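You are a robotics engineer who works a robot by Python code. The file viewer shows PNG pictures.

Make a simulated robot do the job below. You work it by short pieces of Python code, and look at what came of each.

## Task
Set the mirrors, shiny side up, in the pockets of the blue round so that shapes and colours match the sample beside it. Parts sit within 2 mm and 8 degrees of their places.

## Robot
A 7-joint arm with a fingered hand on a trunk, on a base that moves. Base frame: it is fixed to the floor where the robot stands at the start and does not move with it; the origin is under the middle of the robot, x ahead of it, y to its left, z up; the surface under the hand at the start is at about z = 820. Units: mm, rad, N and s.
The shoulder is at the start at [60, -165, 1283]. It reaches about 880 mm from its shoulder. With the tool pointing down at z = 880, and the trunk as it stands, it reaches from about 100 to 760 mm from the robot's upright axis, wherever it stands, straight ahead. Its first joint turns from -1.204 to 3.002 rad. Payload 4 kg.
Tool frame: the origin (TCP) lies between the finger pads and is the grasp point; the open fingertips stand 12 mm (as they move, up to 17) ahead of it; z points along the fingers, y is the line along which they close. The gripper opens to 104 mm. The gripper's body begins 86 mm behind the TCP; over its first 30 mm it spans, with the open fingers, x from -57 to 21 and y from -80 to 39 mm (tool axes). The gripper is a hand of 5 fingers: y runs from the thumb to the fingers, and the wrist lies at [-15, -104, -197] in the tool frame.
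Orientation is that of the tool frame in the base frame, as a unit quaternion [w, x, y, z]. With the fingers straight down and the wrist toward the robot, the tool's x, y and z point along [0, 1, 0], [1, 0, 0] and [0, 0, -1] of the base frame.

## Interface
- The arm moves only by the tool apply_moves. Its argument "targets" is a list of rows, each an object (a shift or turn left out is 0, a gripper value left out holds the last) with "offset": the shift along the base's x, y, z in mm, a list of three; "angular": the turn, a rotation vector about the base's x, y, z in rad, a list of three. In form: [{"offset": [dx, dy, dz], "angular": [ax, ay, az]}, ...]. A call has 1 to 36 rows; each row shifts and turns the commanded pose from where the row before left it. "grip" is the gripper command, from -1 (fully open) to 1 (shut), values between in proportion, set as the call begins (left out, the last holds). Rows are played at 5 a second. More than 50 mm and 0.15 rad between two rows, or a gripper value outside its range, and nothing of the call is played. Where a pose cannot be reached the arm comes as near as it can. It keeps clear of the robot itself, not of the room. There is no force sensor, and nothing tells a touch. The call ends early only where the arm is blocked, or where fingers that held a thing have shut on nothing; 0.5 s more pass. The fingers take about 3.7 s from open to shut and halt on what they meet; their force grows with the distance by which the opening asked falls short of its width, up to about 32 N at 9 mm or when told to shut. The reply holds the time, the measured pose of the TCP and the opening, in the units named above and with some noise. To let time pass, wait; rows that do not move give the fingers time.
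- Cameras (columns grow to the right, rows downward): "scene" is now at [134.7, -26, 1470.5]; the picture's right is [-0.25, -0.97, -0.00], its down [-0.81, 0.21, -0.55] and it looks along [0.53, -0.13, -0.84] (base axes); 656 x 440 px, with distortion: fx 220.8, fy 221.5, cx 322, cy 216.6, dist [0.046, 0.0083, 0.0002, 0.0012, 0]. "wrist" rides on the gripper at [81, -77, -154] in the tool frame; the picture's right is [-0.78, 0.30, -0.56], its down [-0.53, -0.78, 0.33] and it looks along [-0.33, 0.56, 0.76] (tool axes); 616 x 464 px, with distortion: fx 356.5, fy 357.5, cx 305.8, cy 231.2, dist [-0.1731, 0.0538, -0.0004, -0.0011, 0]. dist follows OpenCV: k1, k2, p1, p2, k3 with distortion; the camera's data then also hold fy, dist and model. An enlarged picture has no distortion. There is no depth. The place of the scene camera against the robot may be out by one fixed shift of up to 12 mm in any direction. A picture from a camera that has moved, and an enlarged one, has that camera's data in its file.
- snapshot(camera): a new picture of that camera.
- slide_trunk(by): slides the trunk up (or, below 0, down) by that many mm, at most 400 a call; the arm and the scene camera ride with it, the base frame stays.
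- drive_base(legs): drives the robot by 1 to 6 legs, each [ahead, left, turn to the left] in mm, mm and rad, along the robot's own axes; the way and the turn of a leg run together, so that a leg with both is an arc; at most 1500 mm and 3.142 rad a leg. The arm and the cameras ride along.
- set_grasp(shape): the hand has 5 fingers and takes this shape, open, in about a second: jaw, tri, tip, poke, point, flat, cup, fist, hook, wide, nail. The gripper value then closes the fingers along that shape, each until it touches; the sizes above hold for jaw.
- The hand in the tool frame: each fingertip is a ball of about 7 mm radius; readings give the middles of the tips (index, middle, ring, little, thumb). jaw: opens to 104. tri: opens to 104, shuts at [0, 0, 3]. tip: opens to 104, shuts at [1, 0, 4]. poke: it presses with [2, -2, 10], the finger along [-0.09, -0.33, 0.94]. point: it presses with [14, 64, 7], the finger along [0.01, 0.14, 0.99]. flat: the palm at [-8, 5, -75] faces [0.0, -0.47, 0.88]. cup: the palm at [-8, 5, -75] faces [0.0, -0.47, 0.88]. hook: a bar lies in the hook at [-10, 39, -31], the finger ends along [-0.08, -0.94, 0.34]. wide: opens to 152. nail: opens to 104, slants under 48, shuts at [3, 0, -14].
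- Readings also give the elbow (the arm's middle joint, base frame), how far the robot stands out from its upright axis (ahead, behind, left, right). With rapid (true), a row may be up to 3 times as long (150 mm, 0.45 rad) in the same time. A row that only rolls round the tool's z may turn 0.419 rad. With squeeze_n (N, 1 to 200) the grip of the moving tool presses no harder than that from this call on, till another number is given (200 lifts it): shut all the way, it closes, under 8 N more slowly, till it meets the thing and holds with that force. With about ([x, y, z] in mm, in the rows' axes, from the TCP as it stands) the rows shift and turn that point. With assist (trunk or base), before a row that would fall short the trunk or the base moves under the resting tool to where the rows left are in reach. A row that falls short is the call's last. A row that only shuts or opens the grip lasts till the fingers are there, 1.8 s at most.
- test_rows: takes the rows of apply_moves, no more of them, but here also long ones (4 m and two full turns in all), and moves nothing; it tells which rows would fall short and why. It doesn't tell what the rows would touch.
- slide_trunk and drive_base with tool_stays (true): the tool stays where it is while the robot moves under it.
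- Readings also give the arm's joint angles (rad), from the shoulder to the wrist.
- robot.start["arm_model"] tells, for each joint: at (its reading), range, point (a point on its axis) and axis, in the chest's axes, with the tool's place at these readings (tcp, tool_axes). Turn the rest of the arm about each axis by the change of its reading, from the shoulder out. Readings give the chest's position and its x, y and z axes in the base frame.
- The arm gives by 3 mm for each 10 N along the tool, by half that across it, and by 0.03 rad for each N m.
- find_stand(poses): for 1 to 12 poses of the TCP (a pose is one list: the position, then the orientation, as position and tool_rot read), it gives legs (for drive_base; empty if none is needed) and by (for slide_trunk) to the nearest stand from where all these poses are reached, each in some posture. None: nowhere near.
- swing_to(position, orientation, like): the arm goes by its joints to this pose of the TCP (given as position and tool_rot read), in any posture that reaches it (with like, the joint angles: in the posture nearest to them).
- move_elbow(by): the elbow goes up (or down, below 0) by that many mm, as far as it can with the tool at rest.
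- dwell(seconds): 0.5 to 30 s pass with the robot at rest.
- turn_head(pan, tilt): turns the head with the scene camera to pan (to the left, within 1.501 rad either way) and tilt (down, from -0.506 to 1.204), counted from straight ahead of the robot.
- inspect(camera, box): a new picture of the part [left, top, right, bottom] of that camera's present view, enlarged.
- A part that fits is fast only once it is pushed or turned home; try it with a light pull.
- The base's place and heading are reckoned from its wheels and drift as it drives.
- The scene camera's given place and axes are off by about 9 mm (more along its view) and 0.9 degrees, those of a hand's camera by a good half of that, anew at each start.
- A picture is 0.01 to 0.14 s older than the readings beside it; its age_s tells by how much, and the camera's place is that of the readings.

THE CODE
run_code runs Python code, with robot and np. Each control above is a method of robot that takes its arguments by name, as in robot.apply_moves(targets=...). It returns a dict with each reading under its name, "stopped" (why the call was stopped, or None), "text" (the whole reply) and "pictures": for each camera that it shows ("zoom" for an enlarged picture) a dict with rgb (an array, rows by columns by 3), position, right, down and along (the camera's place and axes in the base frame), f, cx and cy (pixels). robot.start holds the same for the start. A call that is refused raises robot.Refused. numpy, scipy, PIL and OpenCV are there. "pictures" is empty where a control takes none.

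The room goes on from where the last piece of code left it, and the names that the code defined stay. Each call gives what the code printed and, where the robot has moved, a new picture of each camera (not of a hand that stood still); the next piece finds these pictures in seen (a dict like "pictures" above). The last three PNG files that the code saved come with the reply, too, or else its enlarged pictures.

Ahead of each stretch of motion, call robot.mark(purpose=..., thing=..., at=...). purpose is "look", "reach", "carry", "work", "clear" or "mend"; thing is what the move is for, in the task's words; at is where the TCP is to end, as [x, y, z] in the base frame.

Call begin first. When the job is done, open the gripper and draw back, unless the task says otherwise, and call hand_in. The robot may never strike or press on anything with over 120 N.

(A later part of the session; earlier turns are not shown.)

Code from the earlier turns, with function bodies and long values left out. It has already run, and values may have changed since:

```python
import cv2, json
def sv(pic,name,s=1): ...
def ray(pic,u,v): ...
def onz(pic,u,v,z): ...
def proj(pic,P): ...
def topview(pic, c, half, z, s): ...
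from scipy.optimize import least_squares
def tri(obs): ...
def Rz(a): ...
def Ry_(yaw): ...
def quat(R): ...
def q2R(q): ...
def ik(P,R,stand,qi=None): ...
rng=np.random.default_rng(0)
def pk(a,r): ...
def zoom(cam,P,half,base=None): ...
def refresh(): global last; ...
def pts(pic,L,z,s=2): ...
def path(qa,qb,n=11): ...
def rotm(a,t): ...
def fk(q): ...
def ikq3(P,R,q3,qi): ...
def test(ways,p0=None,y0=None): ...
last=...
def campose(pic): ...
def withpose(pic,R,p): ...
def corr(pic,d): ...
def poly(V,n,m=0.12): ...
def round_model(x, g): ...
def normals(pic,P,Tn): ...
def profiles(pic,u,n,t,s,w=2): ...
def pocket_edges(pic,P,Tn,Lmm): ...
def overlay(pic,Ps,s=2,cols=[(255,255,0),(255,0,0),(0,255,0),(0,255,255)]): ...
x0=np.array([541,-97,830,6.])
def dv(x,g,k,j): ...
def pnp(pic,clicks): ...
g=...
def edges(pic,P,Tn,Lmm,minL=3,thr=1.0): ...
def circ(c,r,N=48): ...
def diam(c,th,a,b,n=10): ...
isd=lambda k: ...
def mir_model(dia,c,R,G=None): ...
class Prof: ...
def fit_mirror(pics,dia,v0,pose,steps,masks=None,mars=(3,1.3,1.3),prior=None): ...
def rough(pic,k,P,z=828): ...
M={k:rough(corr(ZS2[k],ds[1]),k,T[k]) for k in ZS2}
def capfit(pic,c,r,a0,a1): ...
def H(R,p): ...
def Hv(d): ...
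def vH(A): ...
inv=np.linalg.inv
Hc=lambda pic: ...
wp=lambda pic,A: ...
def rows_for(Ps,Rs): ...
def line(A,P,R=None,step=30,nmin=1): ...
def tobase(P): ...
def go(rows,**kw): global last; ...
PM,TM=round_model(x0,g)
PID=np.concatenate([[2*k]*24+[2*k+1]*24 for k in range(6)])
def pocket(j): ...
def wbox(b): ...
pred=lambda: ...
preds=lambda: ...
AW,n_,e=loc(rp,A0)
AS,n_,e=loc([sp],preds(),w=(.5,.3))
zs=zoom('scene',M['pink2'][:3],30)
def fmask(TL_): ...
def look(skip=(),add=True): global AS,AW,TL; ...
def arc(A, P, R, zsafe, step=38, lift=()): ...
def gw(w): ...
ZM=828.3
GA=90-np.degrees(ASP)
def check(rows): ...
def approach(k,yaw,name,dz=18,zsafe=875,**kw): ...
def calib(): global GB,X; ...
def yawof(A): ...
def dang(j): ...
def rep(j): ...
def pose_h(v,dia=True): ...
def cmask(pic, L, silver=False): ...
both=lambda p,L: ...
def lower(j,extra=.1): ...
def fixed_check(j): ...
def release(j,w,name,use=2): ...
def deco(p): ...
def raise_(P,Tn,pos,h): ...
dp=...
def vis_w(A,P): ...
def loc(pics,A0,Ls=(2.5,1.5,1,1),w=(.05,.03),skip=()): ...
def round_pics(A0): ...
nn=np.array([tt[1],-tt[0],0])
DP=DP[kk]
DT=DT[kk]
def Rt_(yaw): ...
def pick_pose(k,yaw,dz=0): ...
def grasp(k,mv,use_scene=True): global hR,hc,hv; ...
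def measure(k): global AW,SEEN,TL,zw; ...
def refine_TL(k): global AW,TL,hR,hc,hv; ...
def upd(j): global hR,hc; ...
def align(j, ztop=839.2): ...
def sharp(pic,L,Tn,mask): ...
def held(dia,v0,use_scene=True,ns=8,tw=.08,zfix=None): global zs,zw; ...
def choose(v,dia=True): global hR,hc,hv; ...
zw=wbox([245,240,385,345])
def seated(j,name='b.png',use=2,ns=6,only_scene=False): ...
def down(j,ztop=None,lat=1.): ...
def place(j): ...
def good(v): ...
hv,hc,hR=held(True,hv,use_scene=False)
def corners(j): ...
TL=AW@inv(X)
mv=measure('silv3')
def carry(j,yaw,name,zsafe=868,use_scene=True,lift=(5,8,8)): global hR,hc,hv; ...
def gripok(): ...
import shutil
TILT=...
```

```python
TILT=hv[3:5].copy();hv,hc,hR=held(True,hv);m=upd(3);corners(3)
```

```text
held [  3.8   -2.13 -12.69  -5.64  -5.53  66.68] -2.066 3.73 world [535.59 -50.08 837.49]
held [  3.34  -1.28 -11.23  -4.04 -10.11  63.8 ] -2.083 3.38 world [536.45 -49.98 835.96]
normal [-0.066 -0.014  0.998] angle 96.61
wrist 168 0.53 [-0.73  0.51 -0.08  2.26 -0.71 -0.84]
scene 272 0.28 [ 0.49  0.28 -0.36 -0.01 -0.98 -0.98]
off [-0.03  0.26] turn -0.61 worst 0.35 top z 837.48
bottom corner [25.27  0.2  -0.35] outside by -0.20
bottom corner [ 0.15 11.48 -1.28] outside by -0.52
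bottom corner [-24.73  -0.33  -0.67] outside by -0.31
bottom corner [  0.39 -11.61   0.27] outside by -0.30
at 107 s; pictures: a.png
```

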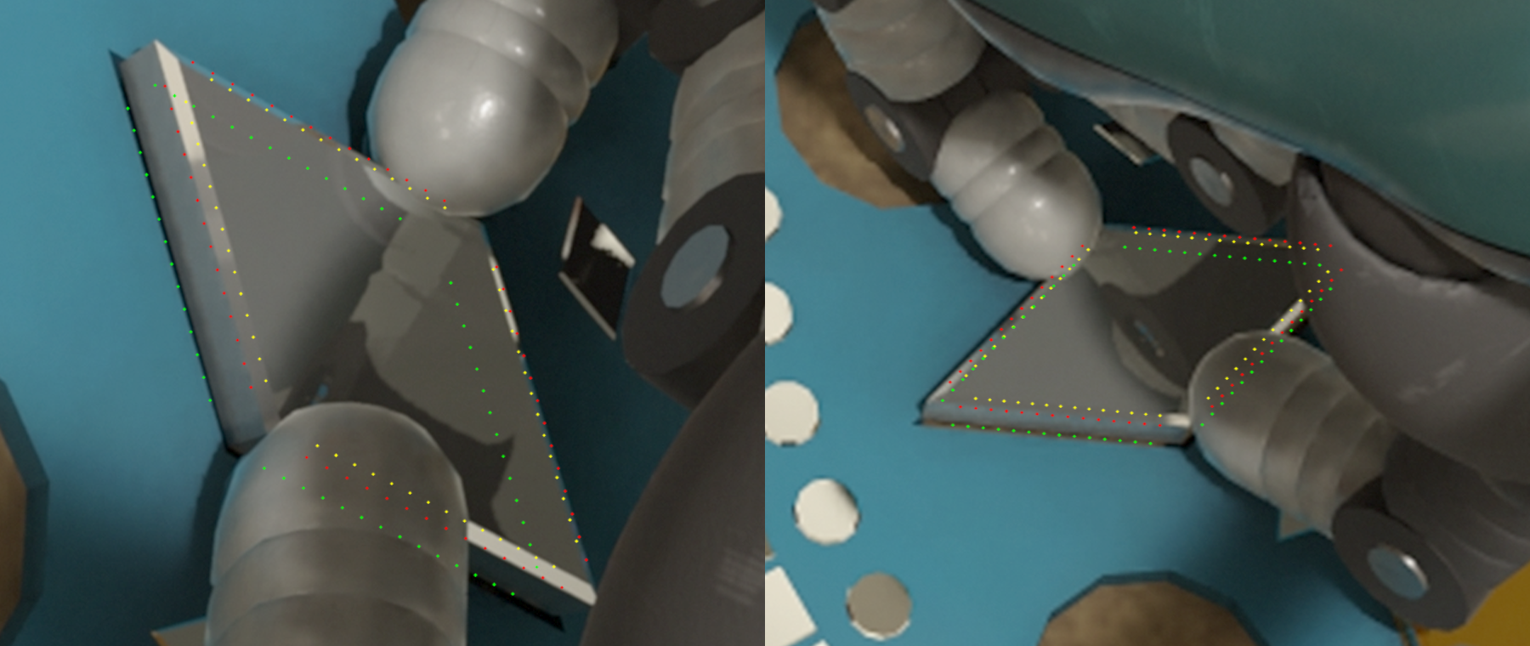

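```python
v=release(3,28,'silver diamond mirror')
if good(v):
    TILT=np.zeros(2);r=approach('pink1',50,'pink round mirror',grip=gw(36));mv=measure('pink1')
```

```text
t 108.1 stopped None [542.8, -45.1, 838.6] w 27.5 [2.1, 20.3, -12.8] [2.4, -22.3, -14.3] q [-0.323, 0.855, -0.291, 2.238, 0.599, -0.939, 0.192] el [212.4, -307.2, 1057.1]
wrist 172 0.52 [-0.67  0.58  0.02  1.56 -0.35 -1.16]
scene 266 0.29 [ 0.65  0.34 -0.44  0.07 -1.19 -0.83]
seated 3 [  0.22  -0.05 834.3   -2.46   0.37  -1.49   5.79] -2.194
t 109.9 stopped None [546.7, 80.6, 848.3] w 36.1 [2.3, 24.7, -13.6] [2.6, -26.2, -15.3] q [-0.016, 0.635, -0.653, 2.229, 0.475, -1.126, 0.016] el [279.8, -244.6, 999.5]
wrist 68 0.63 [ 0.11  0.27 -1.49 -6.72  0.05 -0.35]
scene 225 0.34 [ 0.39  0.4  -0.29  0.06 -0.95 -1.09]
pink1 was [538.44  73.12 828.2   -0.  ] now [538.05  73.27 828.77   8.5 ] -2.98 pinch [538.34  74.7  846.51] yaw 49.98
at 110 s; pictures: scene, wrist, b.png, c.png
```

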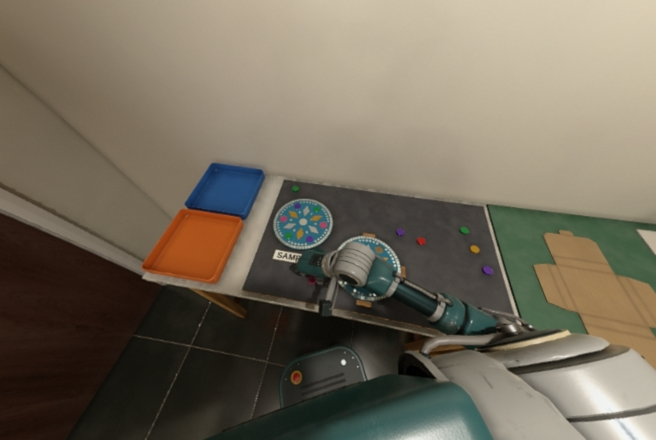

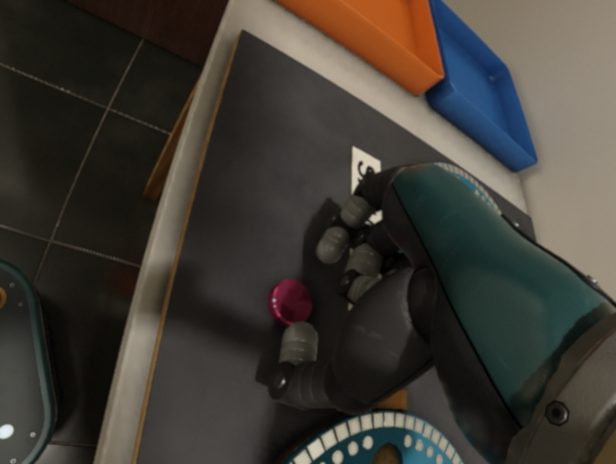

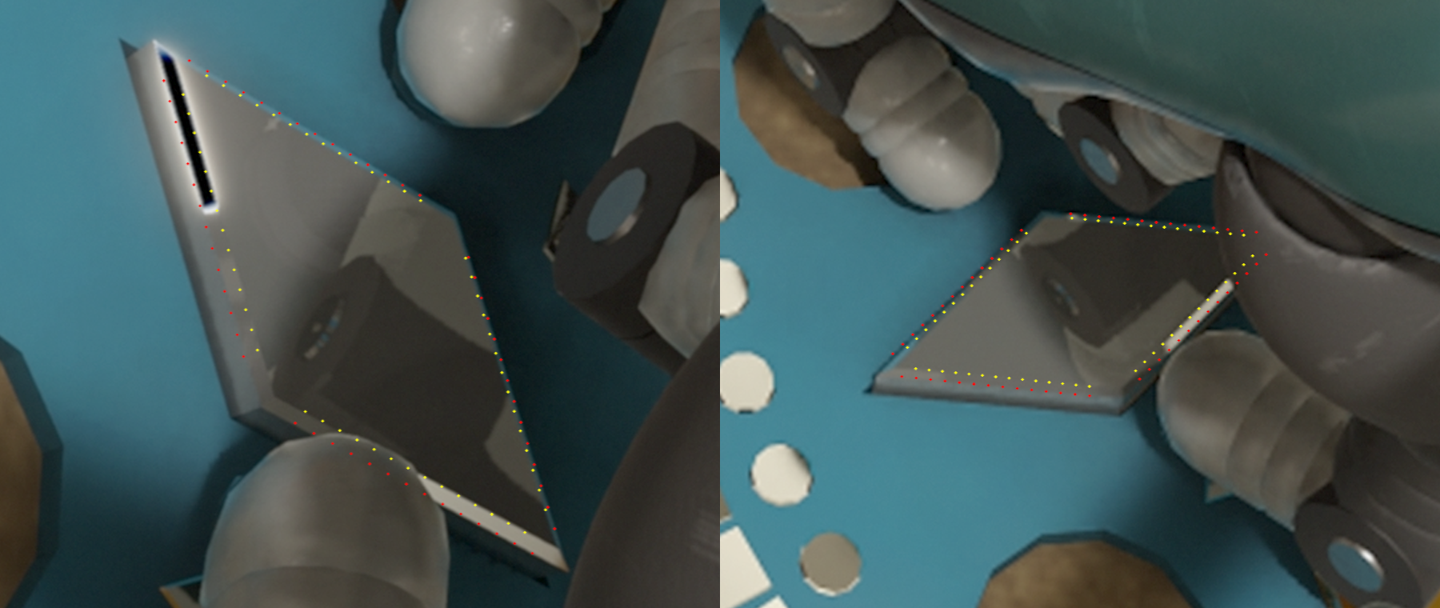

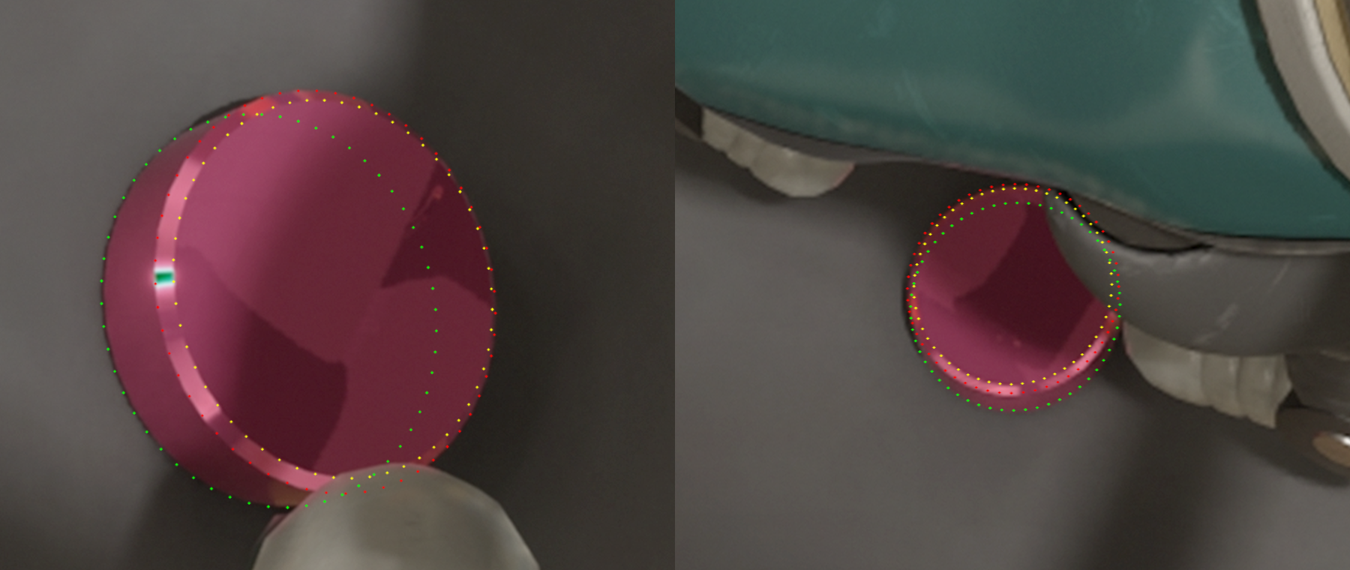

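```python
mv[2]=828.4
grasp('pink1',mv,use_scene=False);shutil.copy('a.png','b.png')
if gripok():
    TL[:3,3]+=(np.r_[M['pink1'][:2],ZM]-hc)*[.5,.5,.8];TILT=np.zeros(2)
    carry(2,66,'pink round mirror',zsafe=855)
```

```text
t 110.9 stopped None [546.6, 78.6, 830.2] w 36.1 [2.3, 24.7, -13.6] [2.6, -26.2, -15.3] q [-0.04, 0.639, -0.66, 2.183, 0.464, -1.065, -0.003] el [272.7, -243.0, 999.9]
t 112.4 stopped None [546.5, 78.3, 830.2] w 18.5 [3.7, 15.6, -12.9] [3.8, -17.9, -15.3] q [-0.038, 0.639, -0.66, 2.185, 0.464, -1.065, -0.002] el [270.6, -244.3, 1002.1]
wrist 75 0.59 [-1.25  1.02 -0.03 -5.77 -1.95  0.27]
scene 251 0.25 [ 1.85  0.21 -0.65  0.08 -2.84  0.08]
held [  3.14  -0.54 -12.91   0.43  -0.24] -2.958 3.34 world [537.17  72.23 827.73]
normal [-0.007  0.008  1.   ] angle 49.88
t 114.5 stopped None [578.5, -27.5, 846.0] w 17.9 [3.7, 15.6, -12.9] [3.8, -17.9, -15.3] q [0.072, 0.962, -0.565, 2.051, 1.14, -0.925, -0.548] el [296.4, -324.8, 1080.1]
wrist 297 0.49 [-1.31  0.12 -0.44 -3.2   1.42  0.19]
scene 292 0.26 [ 1.45 -0.08 -0.24 -0.4  -2.04 -0.02]
held [  3.01  -0.16 -11.71   0.53   1.13] -2.304 3.31 world [571.09 -33.52 841.75]
held [  3.92  -0.74 -13.1    1.76   0.76] -2.399 2.72 world [570.03 -33.68 843.15]
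held [  3.56  -0.68 -12.37  -0.06   0.12] -2.366 2.19 world [570.37 -33.77 842.41]
held [  3.43  -0.62 -12.05  -0.85  -0.24] -2.303 2.1 world [570.52 -33.77 842.09]
normal [ 0.024 -0.005  1.   ] angle 66.25
to pocket [ -1.61   0.46 -11.75] turn 0.00
at 115 s; pictures: scene, wrist, b.png, a.png
```

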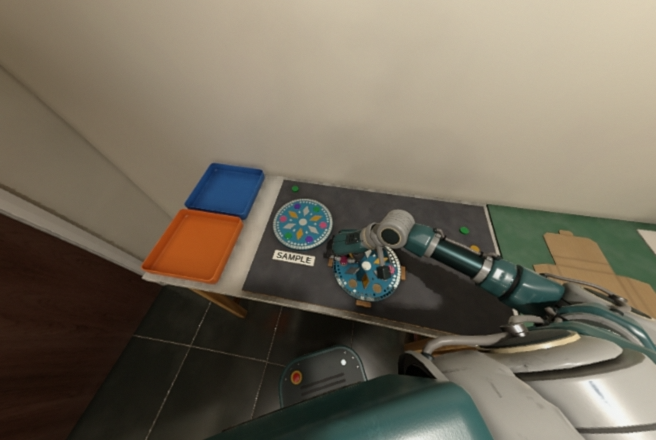

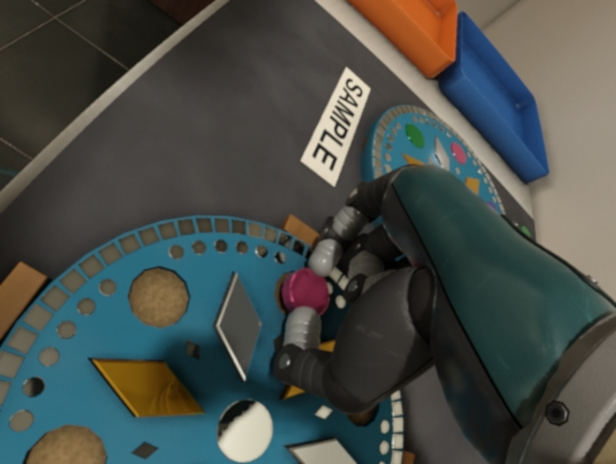

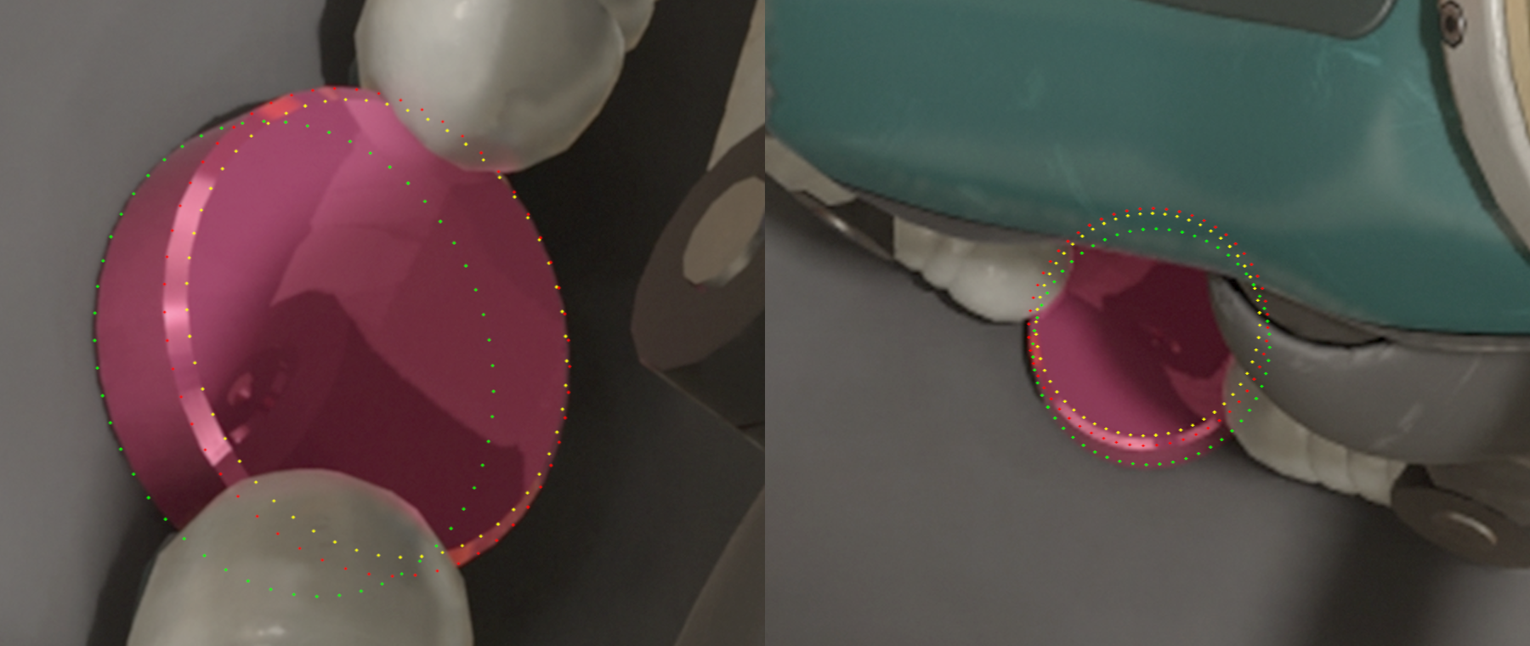

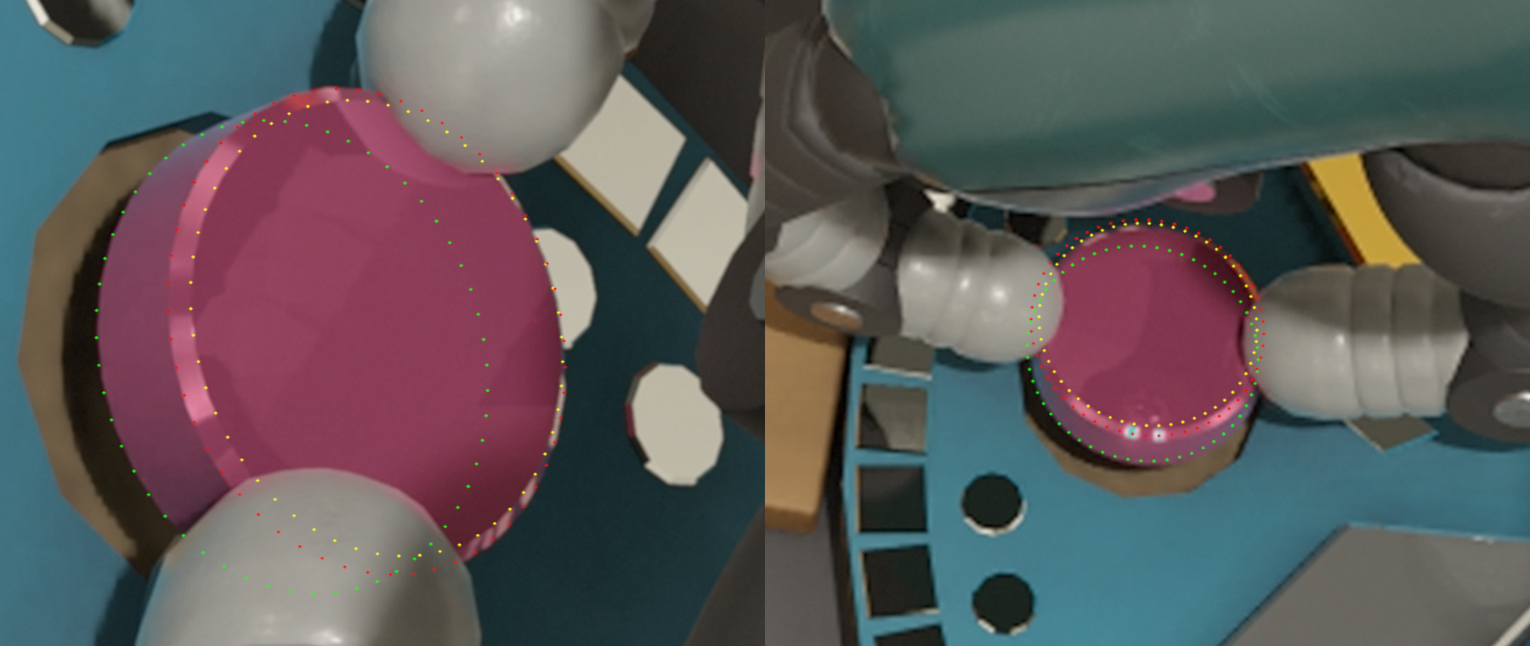

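```python
def scan(dia):
    global hv,hc,hR
    pw,ps=wp(zw,AW),wp(zs,AS);pose=lambda v:pose_h(v,dia)
    v,c=fit_mirror([pw],dia,hv,pose,[.5,.5,.5,1,1,1][:len(hv)],masks=fmask(TL),mars=(1.3,1.3));print('mono',v.round(2),round(c,3))
    d=v[:3]-X[:3,3];d/=d[2];L,Tn=mir_model(dia,*pose(v));P1=Prof(ps,L,Tn,2,fmask(TL)(ps,L)&cmask(ps,L));P2=Prof(pw,L,Tn,1.3,fmask(TL)(pw,L));o=[]
    for t in np.arange(-1.6,1.61,.2):
        w=v.copy();w[:3]+=t*d;L=mir_model(dia,*pose(w))[0];o.append((w[2],P1.cost(L),P2.cost(L),w))
    a=np.array([x[:3] for x in o]);a[:,1:]-=a[:,1:].min(0);print(a.T.round(1))
    hv=o[np.argmin(a[:,1]+.5*a[:,2])][3];hc,hR=pose(hv);print('held',hv.round(2),'world',hc.round(2),hR[:,2].round(3))
    L=list(mir_model(dia,hc,hR)[0]);ims=[]
    for p,s in((pw,2),(ps,4)):
        u=proj(p,hc)*s;ims.append(cv2.getRectSubPix(overlay(p,L,s),(800,760),(float(u[0]),float(u[1]))))
    sv((np.hstack(ims)/255.)**.7*255,'a.png',.85)
scan(False);rep(2)
```

```text
mono [  2.84  -0.06 -11.47   0.24   1.26] -2.655
[[-13.1 -12.9 -12.7 -12.5 -12.3 -12.1 -11.9 -11.7 -11.5 -11.3 -11.1 -10.9 -10.7 -10.5 -10.3 -10.1  -9.9]
 [  0.    1.5   3.1   4.1   4.6   4.5   4.1   3.8   4.1   5.    6.    7.1   8.3   9.5  10.8  12.2  13.6]
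 [ 14.9  12.2   9.5   7.    4.7   2.8   1.3   0.3   0.    0.3   1.3   2.8   4.7   7.    9.4  11.8  14.3]]
held [  2.95  -0.16 -11.67   0.24   1.26] world [571.14 -33.54 841.72] [ 0.024 -0.011  1.   ]
to pocket [ -1.67   0.49 -11.72] turn 0.00
at 115 s; pictures: a.png
```

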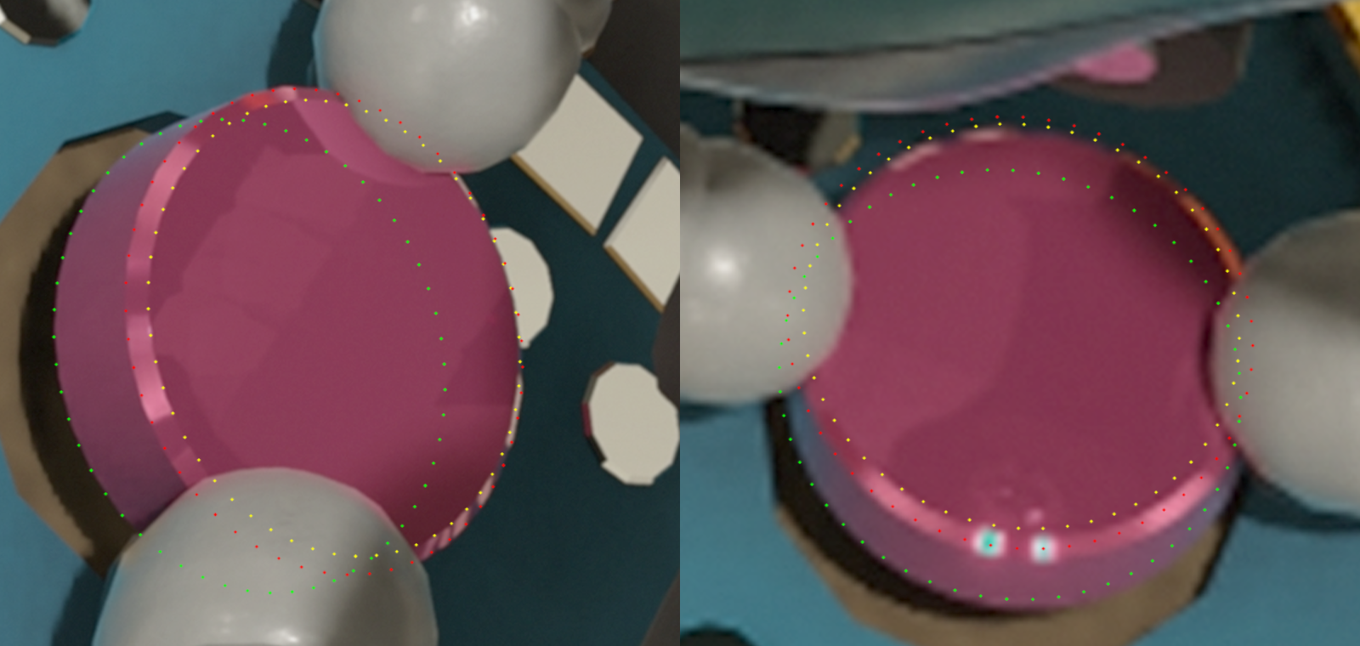

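```python
def local(j,pic):
    P=np.vstack([PM[PID==j],raise_(DP,DT,pic['position'],dp[3])]);Tn=np.vstack([TM[PID==j],DT]);k=np.linalg.norm(P-pocket(j),axis=1)<40;P=P[k];Tn=Tn[k]
    m,n,ok=pocket_edges(pic,P,Tn,.9);r=((m-proj(pic,P))*n).sum(1);sc=pic['f']/((pocket(j)-pic['position'])@pic['along'])
    # drop points hidden by the held mirror
    hull=cv2.convexHull(proj(pic,mir_model(j%2==1,hc,hR)[0].reshape(-1,3)).astype(np.float32))
    ok&=np.array([cv2.pointPolygonTest(hull,(float(a),float(b)),True)<-.8*sc for a,b in proj(pic,P)])
    s=least_squares(lambda d:(((proj(pic,P+np.r_[d,0])-m)*n).sum(1))[ok]/sc,np.zeros(2),loss='cauchy',f_scale=.08)
    print('local shift',s.x.round(2),ok.sum(),'pocket pts',(r[:24][ok[:24]]/sc).round(2));return s.x
local(2,wp(zw,AW));local(2,wp(zs,AS))
ps=wp(zs,AS)
for z in (842,843):
    o=[fit_mirror([ps],False,np.r_[570.3,-33.6]+rng.normal(size=2)*.3,lambda v:(np.r_[v,z],hR),[.5,.5],masks=both,mars=(1.3,1.3)) for i in range(5)];print(z,[(v.round(2),round(c,2)) for v,c in o],onz(wp(zw,AW),*proj(wp(zw,AW),hc),z).round(2))
```

```text
local shift [ 0.29 -0.07] 18 pocket pts [-0.16 -0.16 -0.27 -0.27 -0.29 -0.29 -0.25 -0.23 -0.14 -0.14]
local shift [-0.21 -0.03] 33 pocket pts [-0.11 -0.16 -0.02 -0.07  0.03  0.07  0.07  0.07  0.16  0.16  0.12  0.12]
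842 [(array([570.39, -33.76]), np.float64(-2.67)), (array([570.38, -33.76]), np.float64(-2.64)), (array([570.39, -33.76]), np.float64(-2.69)), (array([570.38, -33.75]), np.float64(-2.65)), (array([570.38, -33.76]), np.float64(-2.67))] [570.94 -33.62 842.  ]
843 [(array([570.02, -33.55]), np.float64(-2.61)), (array([570.02, -33.54]), np.float64(-2.6)), (array([570.02, -33.54]), np.float64(-2.58)), (array([570.02, -33.54]), np.float64(-2.57)), (array([570.02, -33.54]), np.float64(-2.58))] [570.25 -33.89 843.  ]
at 115 s; pictures: none, as the robot has not moved
```

```python
BIAS={}
pocket0=lambda j:x0[:3]+Rz(np.radians(6+30*j))@np.array([g[2] if j%2 else g[0],0,0])
def pocket(j): return pocket0(j)+np.r_[BIAS.get(j,np.zeros(2)),0]
BIAS[2]=np.array([.3,0.])
hc=onz(wp(zw,AW),*proj(wp(zw,AW),hc),842.0);hv[:3]=(inv(TL)@np.r_[hc,1])[:3];hv[3:5]=[.3,.6];hc,hR=pose_h(hv,False)
m=place(2)
```

```text
align: level 0.0 deg, move [-1.07  0.53 -2.8 ]
t 115.3 stopped None [576.3, -27.9, 841.5] w 17.9 [3.7, 15.6, -12.9] [3.8, -17.9, -15.3] q [0.066, 0.958, -0.569, 2.047, 1.131, -0.92, -0.548] el [296.5, -321.4, 1080.9]
wrist 287 0.51 [-0.85  0.61 -0.6  -1.62 -0.3   1.24]
scene 293 0.26 [ 1.75  0.02 -0.38 -0.24 -2.46  0.19]
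off [-0.59  0.2 ] turn 0.00 worst 0.62 top z 838.60
move [ 0.59 -0.21 -2.68]
t 116.2 stopped None [576.5, -27.0, 840.2] w 17.9 [3.7, 15.6, -12.9] [3.8, -17.9, -15.3] q [0.065, 0.956, -0.571, 2.042, 1.133, -0.916, -0.552] el [295.8, -319.5, 1077.5]
wrist 284 0.52 [-1.62  0.68 -0.09 -2.07 -0.94 -0.13]
scene 300 0.27 [ 1.61 -0.02 -0.36 -0.27 -2.31  0.12]
off [-0.24  0.06] turn 0.00 worst 0.25 top z 836.89
underside off by [-0.23  0.06  0.89] top z 836.89 angle 66.19
at 116 s; pictures: scene, wrist, a.png
```

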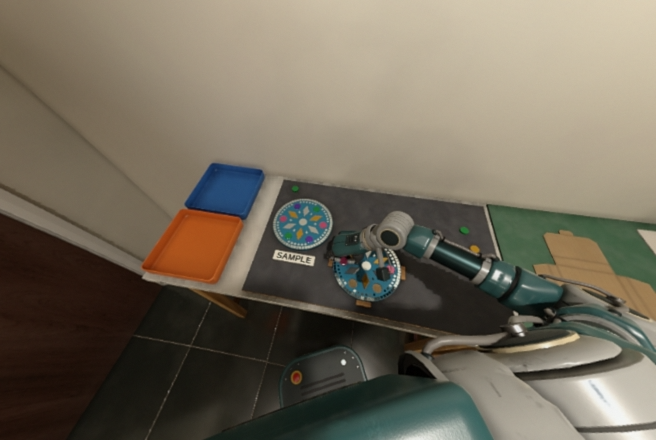

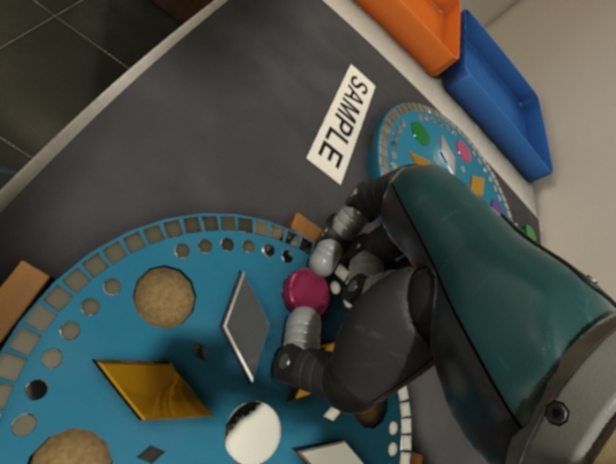

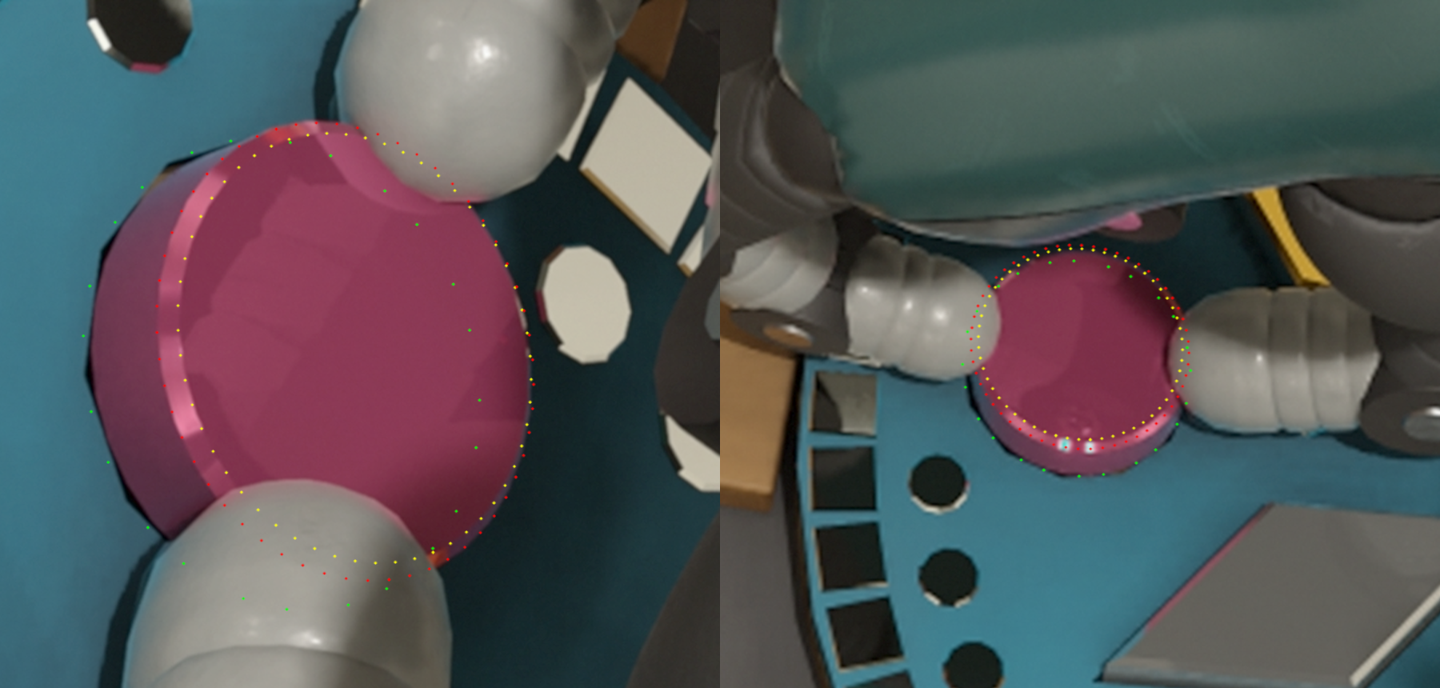

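```python
v=release(2,31,'pink round mirror');v=seated(3,'c.png')
HP=[((-50,20,-82),9),((-50,-30,-95),9),((2,54.4,-40.3),10),((2,42.6,-18),9.5),((-9,33,-30),9),((-26,32,-36),9),((-15,-104,-197),50),((-15,-55,-135),43),((81,-77,-154),30),((-28,28,-85),12)]
for yw,tl in [(40,(0,8)),(30,(0,8)),(50,(0,8)),(20,(-4,8)),(-75,(0,0))]:
    TILT=np.array(tl,float);P,R=pick_pose('green1',yw);gap=min(837.7+13-(P+R@np.array(c))@nn-rr for c,rr in HP)
    print(yw,tl,'gap to table edge plane %.1f'%gap,test([(tobase(TL[:3,3]+[0,0,30]),66),(tobase(P+[0,0,30]),GB[:3,:3].T@R),(tobase(P),GB[:3,:3].T@R)]))
```

```text
t 117.7 stopped None [576.4, -27.2, 840.1] w 30.8 [1.8, 22.4, -14.3] [2.5, -23.9, -14.3] q [0.065, 0.956, -0.571, 2.042, 1.133, -0.916, -0.552] el [295.8, -319.5, 1077.5]
wrist 288 0.51 [-1.67  0.63 -0.06 -2.52 -1.38 -0.1 ]
scene 294 0.25 [ 1.5  -0.07 -0.32 -0.42 -2.13  0.03]
seated 2 [ -1.01  -0.68 834.89  -0.74  -0.05   0.     4.36] -2.323
seated 2 [  0.08  -0.31 833.36  -0.26  -0.88  -0.     4.68] -2.164
seated 3 [  0.07  -0.49 834.93  -0.46   0.68  -0.38   7.03] -2.54
40 (0, 8) gap to table edge plane 1.9 every row is in reach
30 (0, 8) gap to table edge plane 2.7 every row is in reach
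50 (0, 8) gap to table edge plane 2.6 every row is in reach
20 (-4, 8) gap to table edge plane 1.2 every row is in reach
-75 (0, 0) gap to table edge plane 14.3 would fall short: row 2, 3 (row 2: the arm is stretched; short by 4.0 mm and 0.017 rad; the last pose is in reach with the trunk moved by -50.0 mm; with assist the robot looks for a place from which the rows are in reach)
at 118 s; pictures: scene, wrist, b.png, c.png
```

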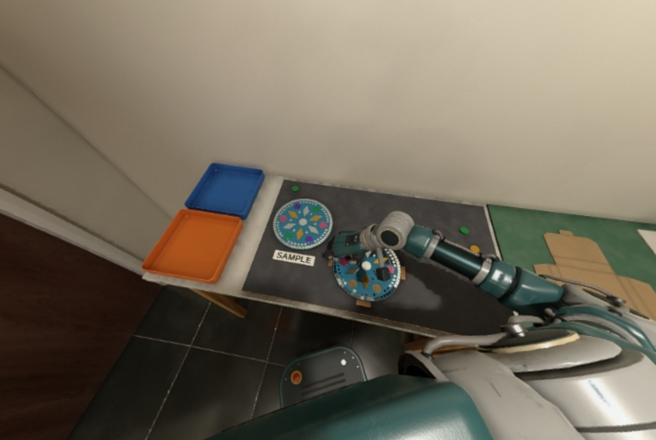

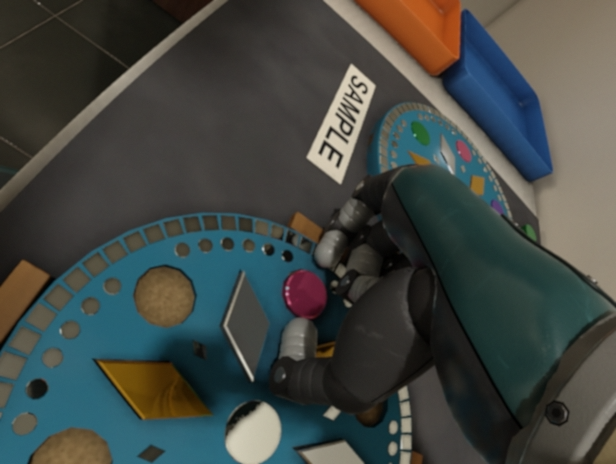

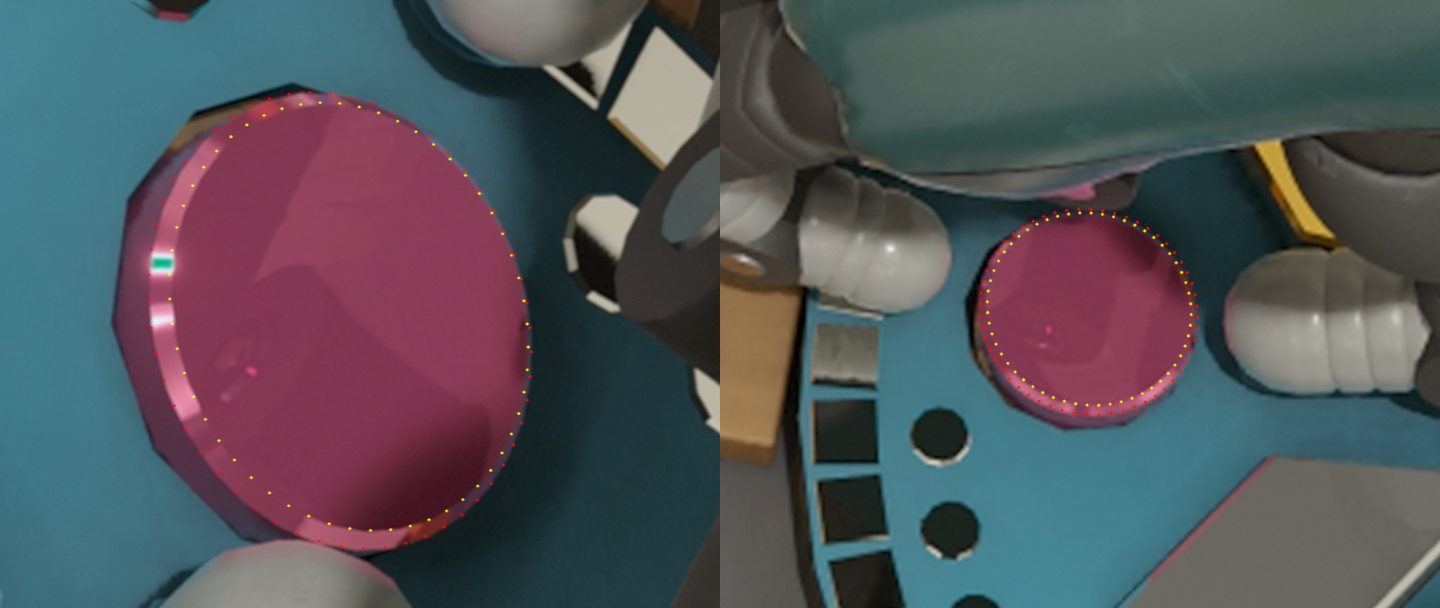

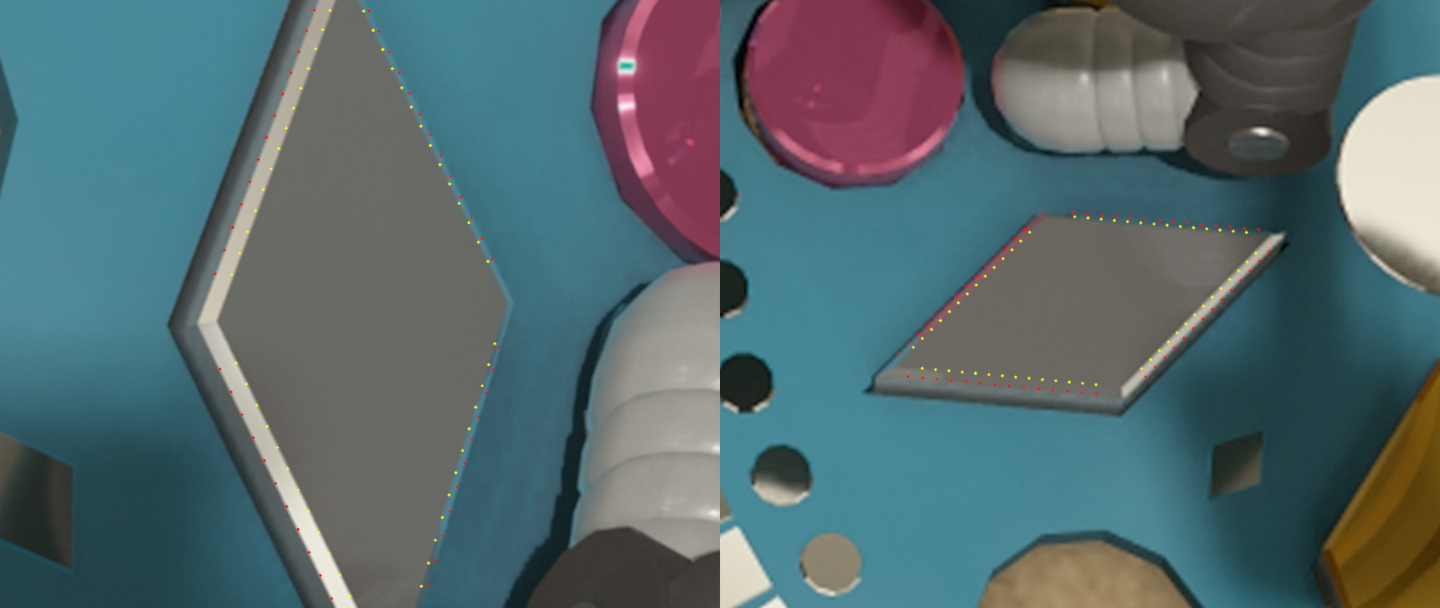

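```python
TILT=np.array([0,12.]);P,R=pick_pose('green1',42);print([round(837.7+13-(P+R@np.array(c))@nn-rr,1) for c,rr in HP])
M['green1'][:2]-=2*nn[:2]
r=approach('green1',42,'green round mirror',zsafe=880,grip=gw(36));M['green1'][:2]+=2*nn[:2];mv=measure('green1')
```

```text
[np.float64(6.9), np.float64(29.6), np.float64(30.5), np.float64(31.5), np.float64(28.4), np.float64(14.7), np.float64(69.3), np.float64(44.7), np.float64(156.0), np.float64(20.9)]
t 121.4 stopped None [903.8, 60.6, 849.3] w 36.3 [2.1, 25.3, -14.1] [1.1, -25.7, -15.1] q [0.791, 0.239, -0.728, 1.044, 0.637, -0.92, -0.333] el [511.5, -118.2, 1056.9]
scene 364 0.29 [ 1.19 -0.85  0.07 -1.46 -1.85 -0.42]
green1 was [895.67  62.09 828.2    0.  ] now [895.84  62.31 827.86   6.95] -3.02 pinch [893.68  62.47 845.78] yaw 42.16
at 121 s; pictures: scene, wrist, c.png
```

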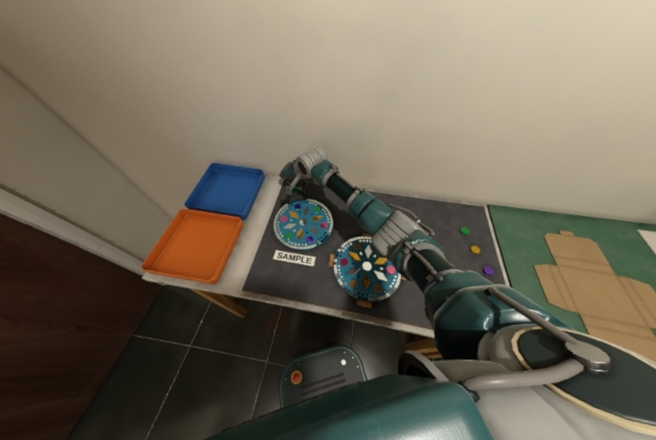

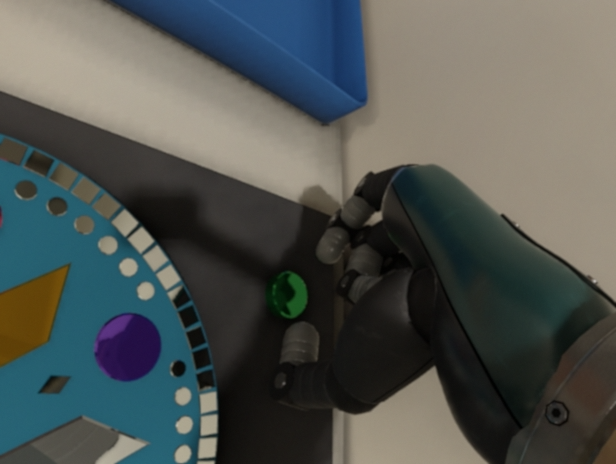

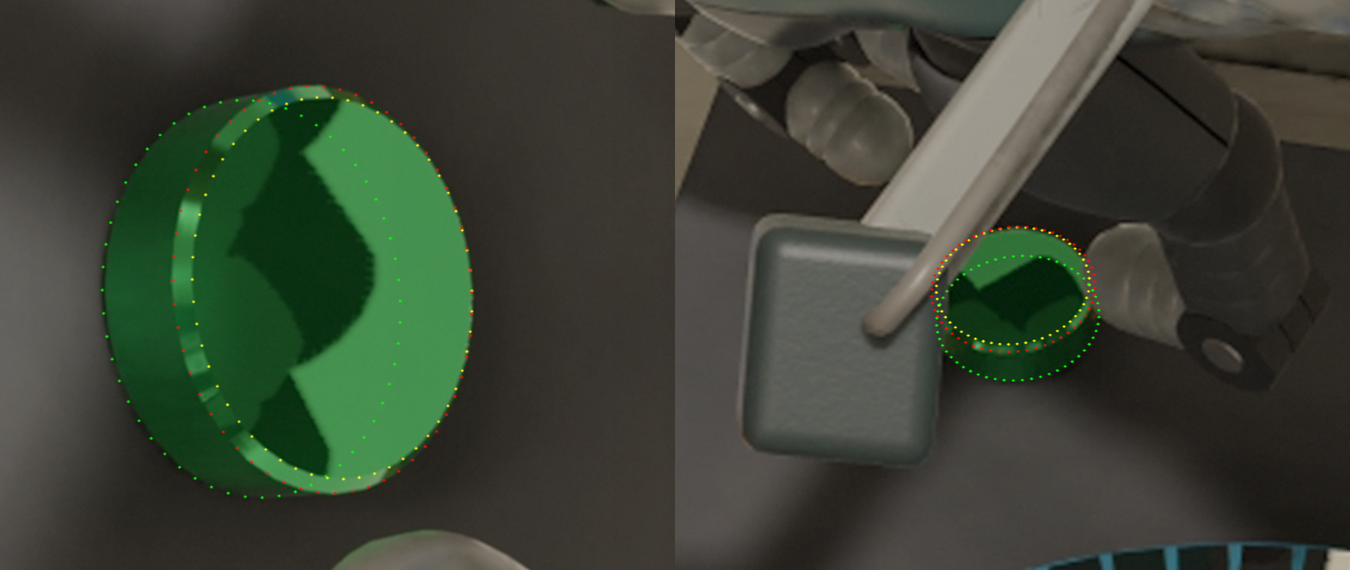

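```python
mv[:2]+=.9*TL[:2,0];mv[2]=827.8
grasp('green1',mv,use_scene=False);shutil.copy('a.png','b.png')
if last['width']>12:
    robot.mark(purpose='carry',thing='green round mirror',at=tobase(pocket(4)-[0,0,6]))
    r=go([{'offset':[-.9*z/8,.4*z/8,z]} for z in (5,8,8)]);look();hv,hc,hR=held(False,hv,use_scene=False,tw=.02)
```

```text
t 122.4 stopped None [905.3, 62.4, 830.9] w 36.3 [2.1, 25.3, -14.1] [1.1, -25.7, -15.1] q [0.785, 0.218, -0.731, 0.983, 0.639, -0.869, -0.358] el [510.2, -107.7, 1053.4]
t 123.9 stopped None [905.3, 61.9, 831.4] w 17.6 [2.9, 15.1, -12.8] [3.1, -17.4, -14.7] q [0.787, 0.218, -0.73, 0.981, 0.641, -0.869, -0.36] el [510.2, -107.7, 1053.4]
scene 351 0.28 [ 2.11 -0.03 -0.8  -0.15 -3.17  0.12]
held [  1.2   -0.27 -10.34   0.24  10.92] -2.688 2.78 world [895.95  62.84 827.13]
held [  1.54  -0.64 -10.99   0.28  11.21] -2.679 2.72 world [895.38  62.94 827.7 ]
held [  3.17  -1.12 -13.07   2.57   9.84] -2.161 1.76 world [893.67  64.11 829.4 ]
normal [-0.005  0.017  1.   ] angle 41.99
t 125.0 stopped None [903.5, 62.8, 853.7] w 16.4 [2.9, 15.1, -12.8] [3.9, -18.5, -13.9] q [0.789, 0.239, -0.724, 1.058, 0.628, -0.929, -0.325] el [513.6, -114.8, 1060.1]
scene 366 0.29 [ 1.19 -0.99  0.08 -1.67 -1.81 -0.47]
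held [ 1.12  0.02 -9.38  0.8  10.23] -2.442 2.95 world [894.42  63.18 846.57]
held [ 0.88  0.24 -8.93  0.79  9.96] -2.423 2.96 world [894.81  63.09 846.18]
normal [-0.005  0.032  0.999] angle 42.09
at 125 s; pictures: scene, wrist, b.png, a.png
```

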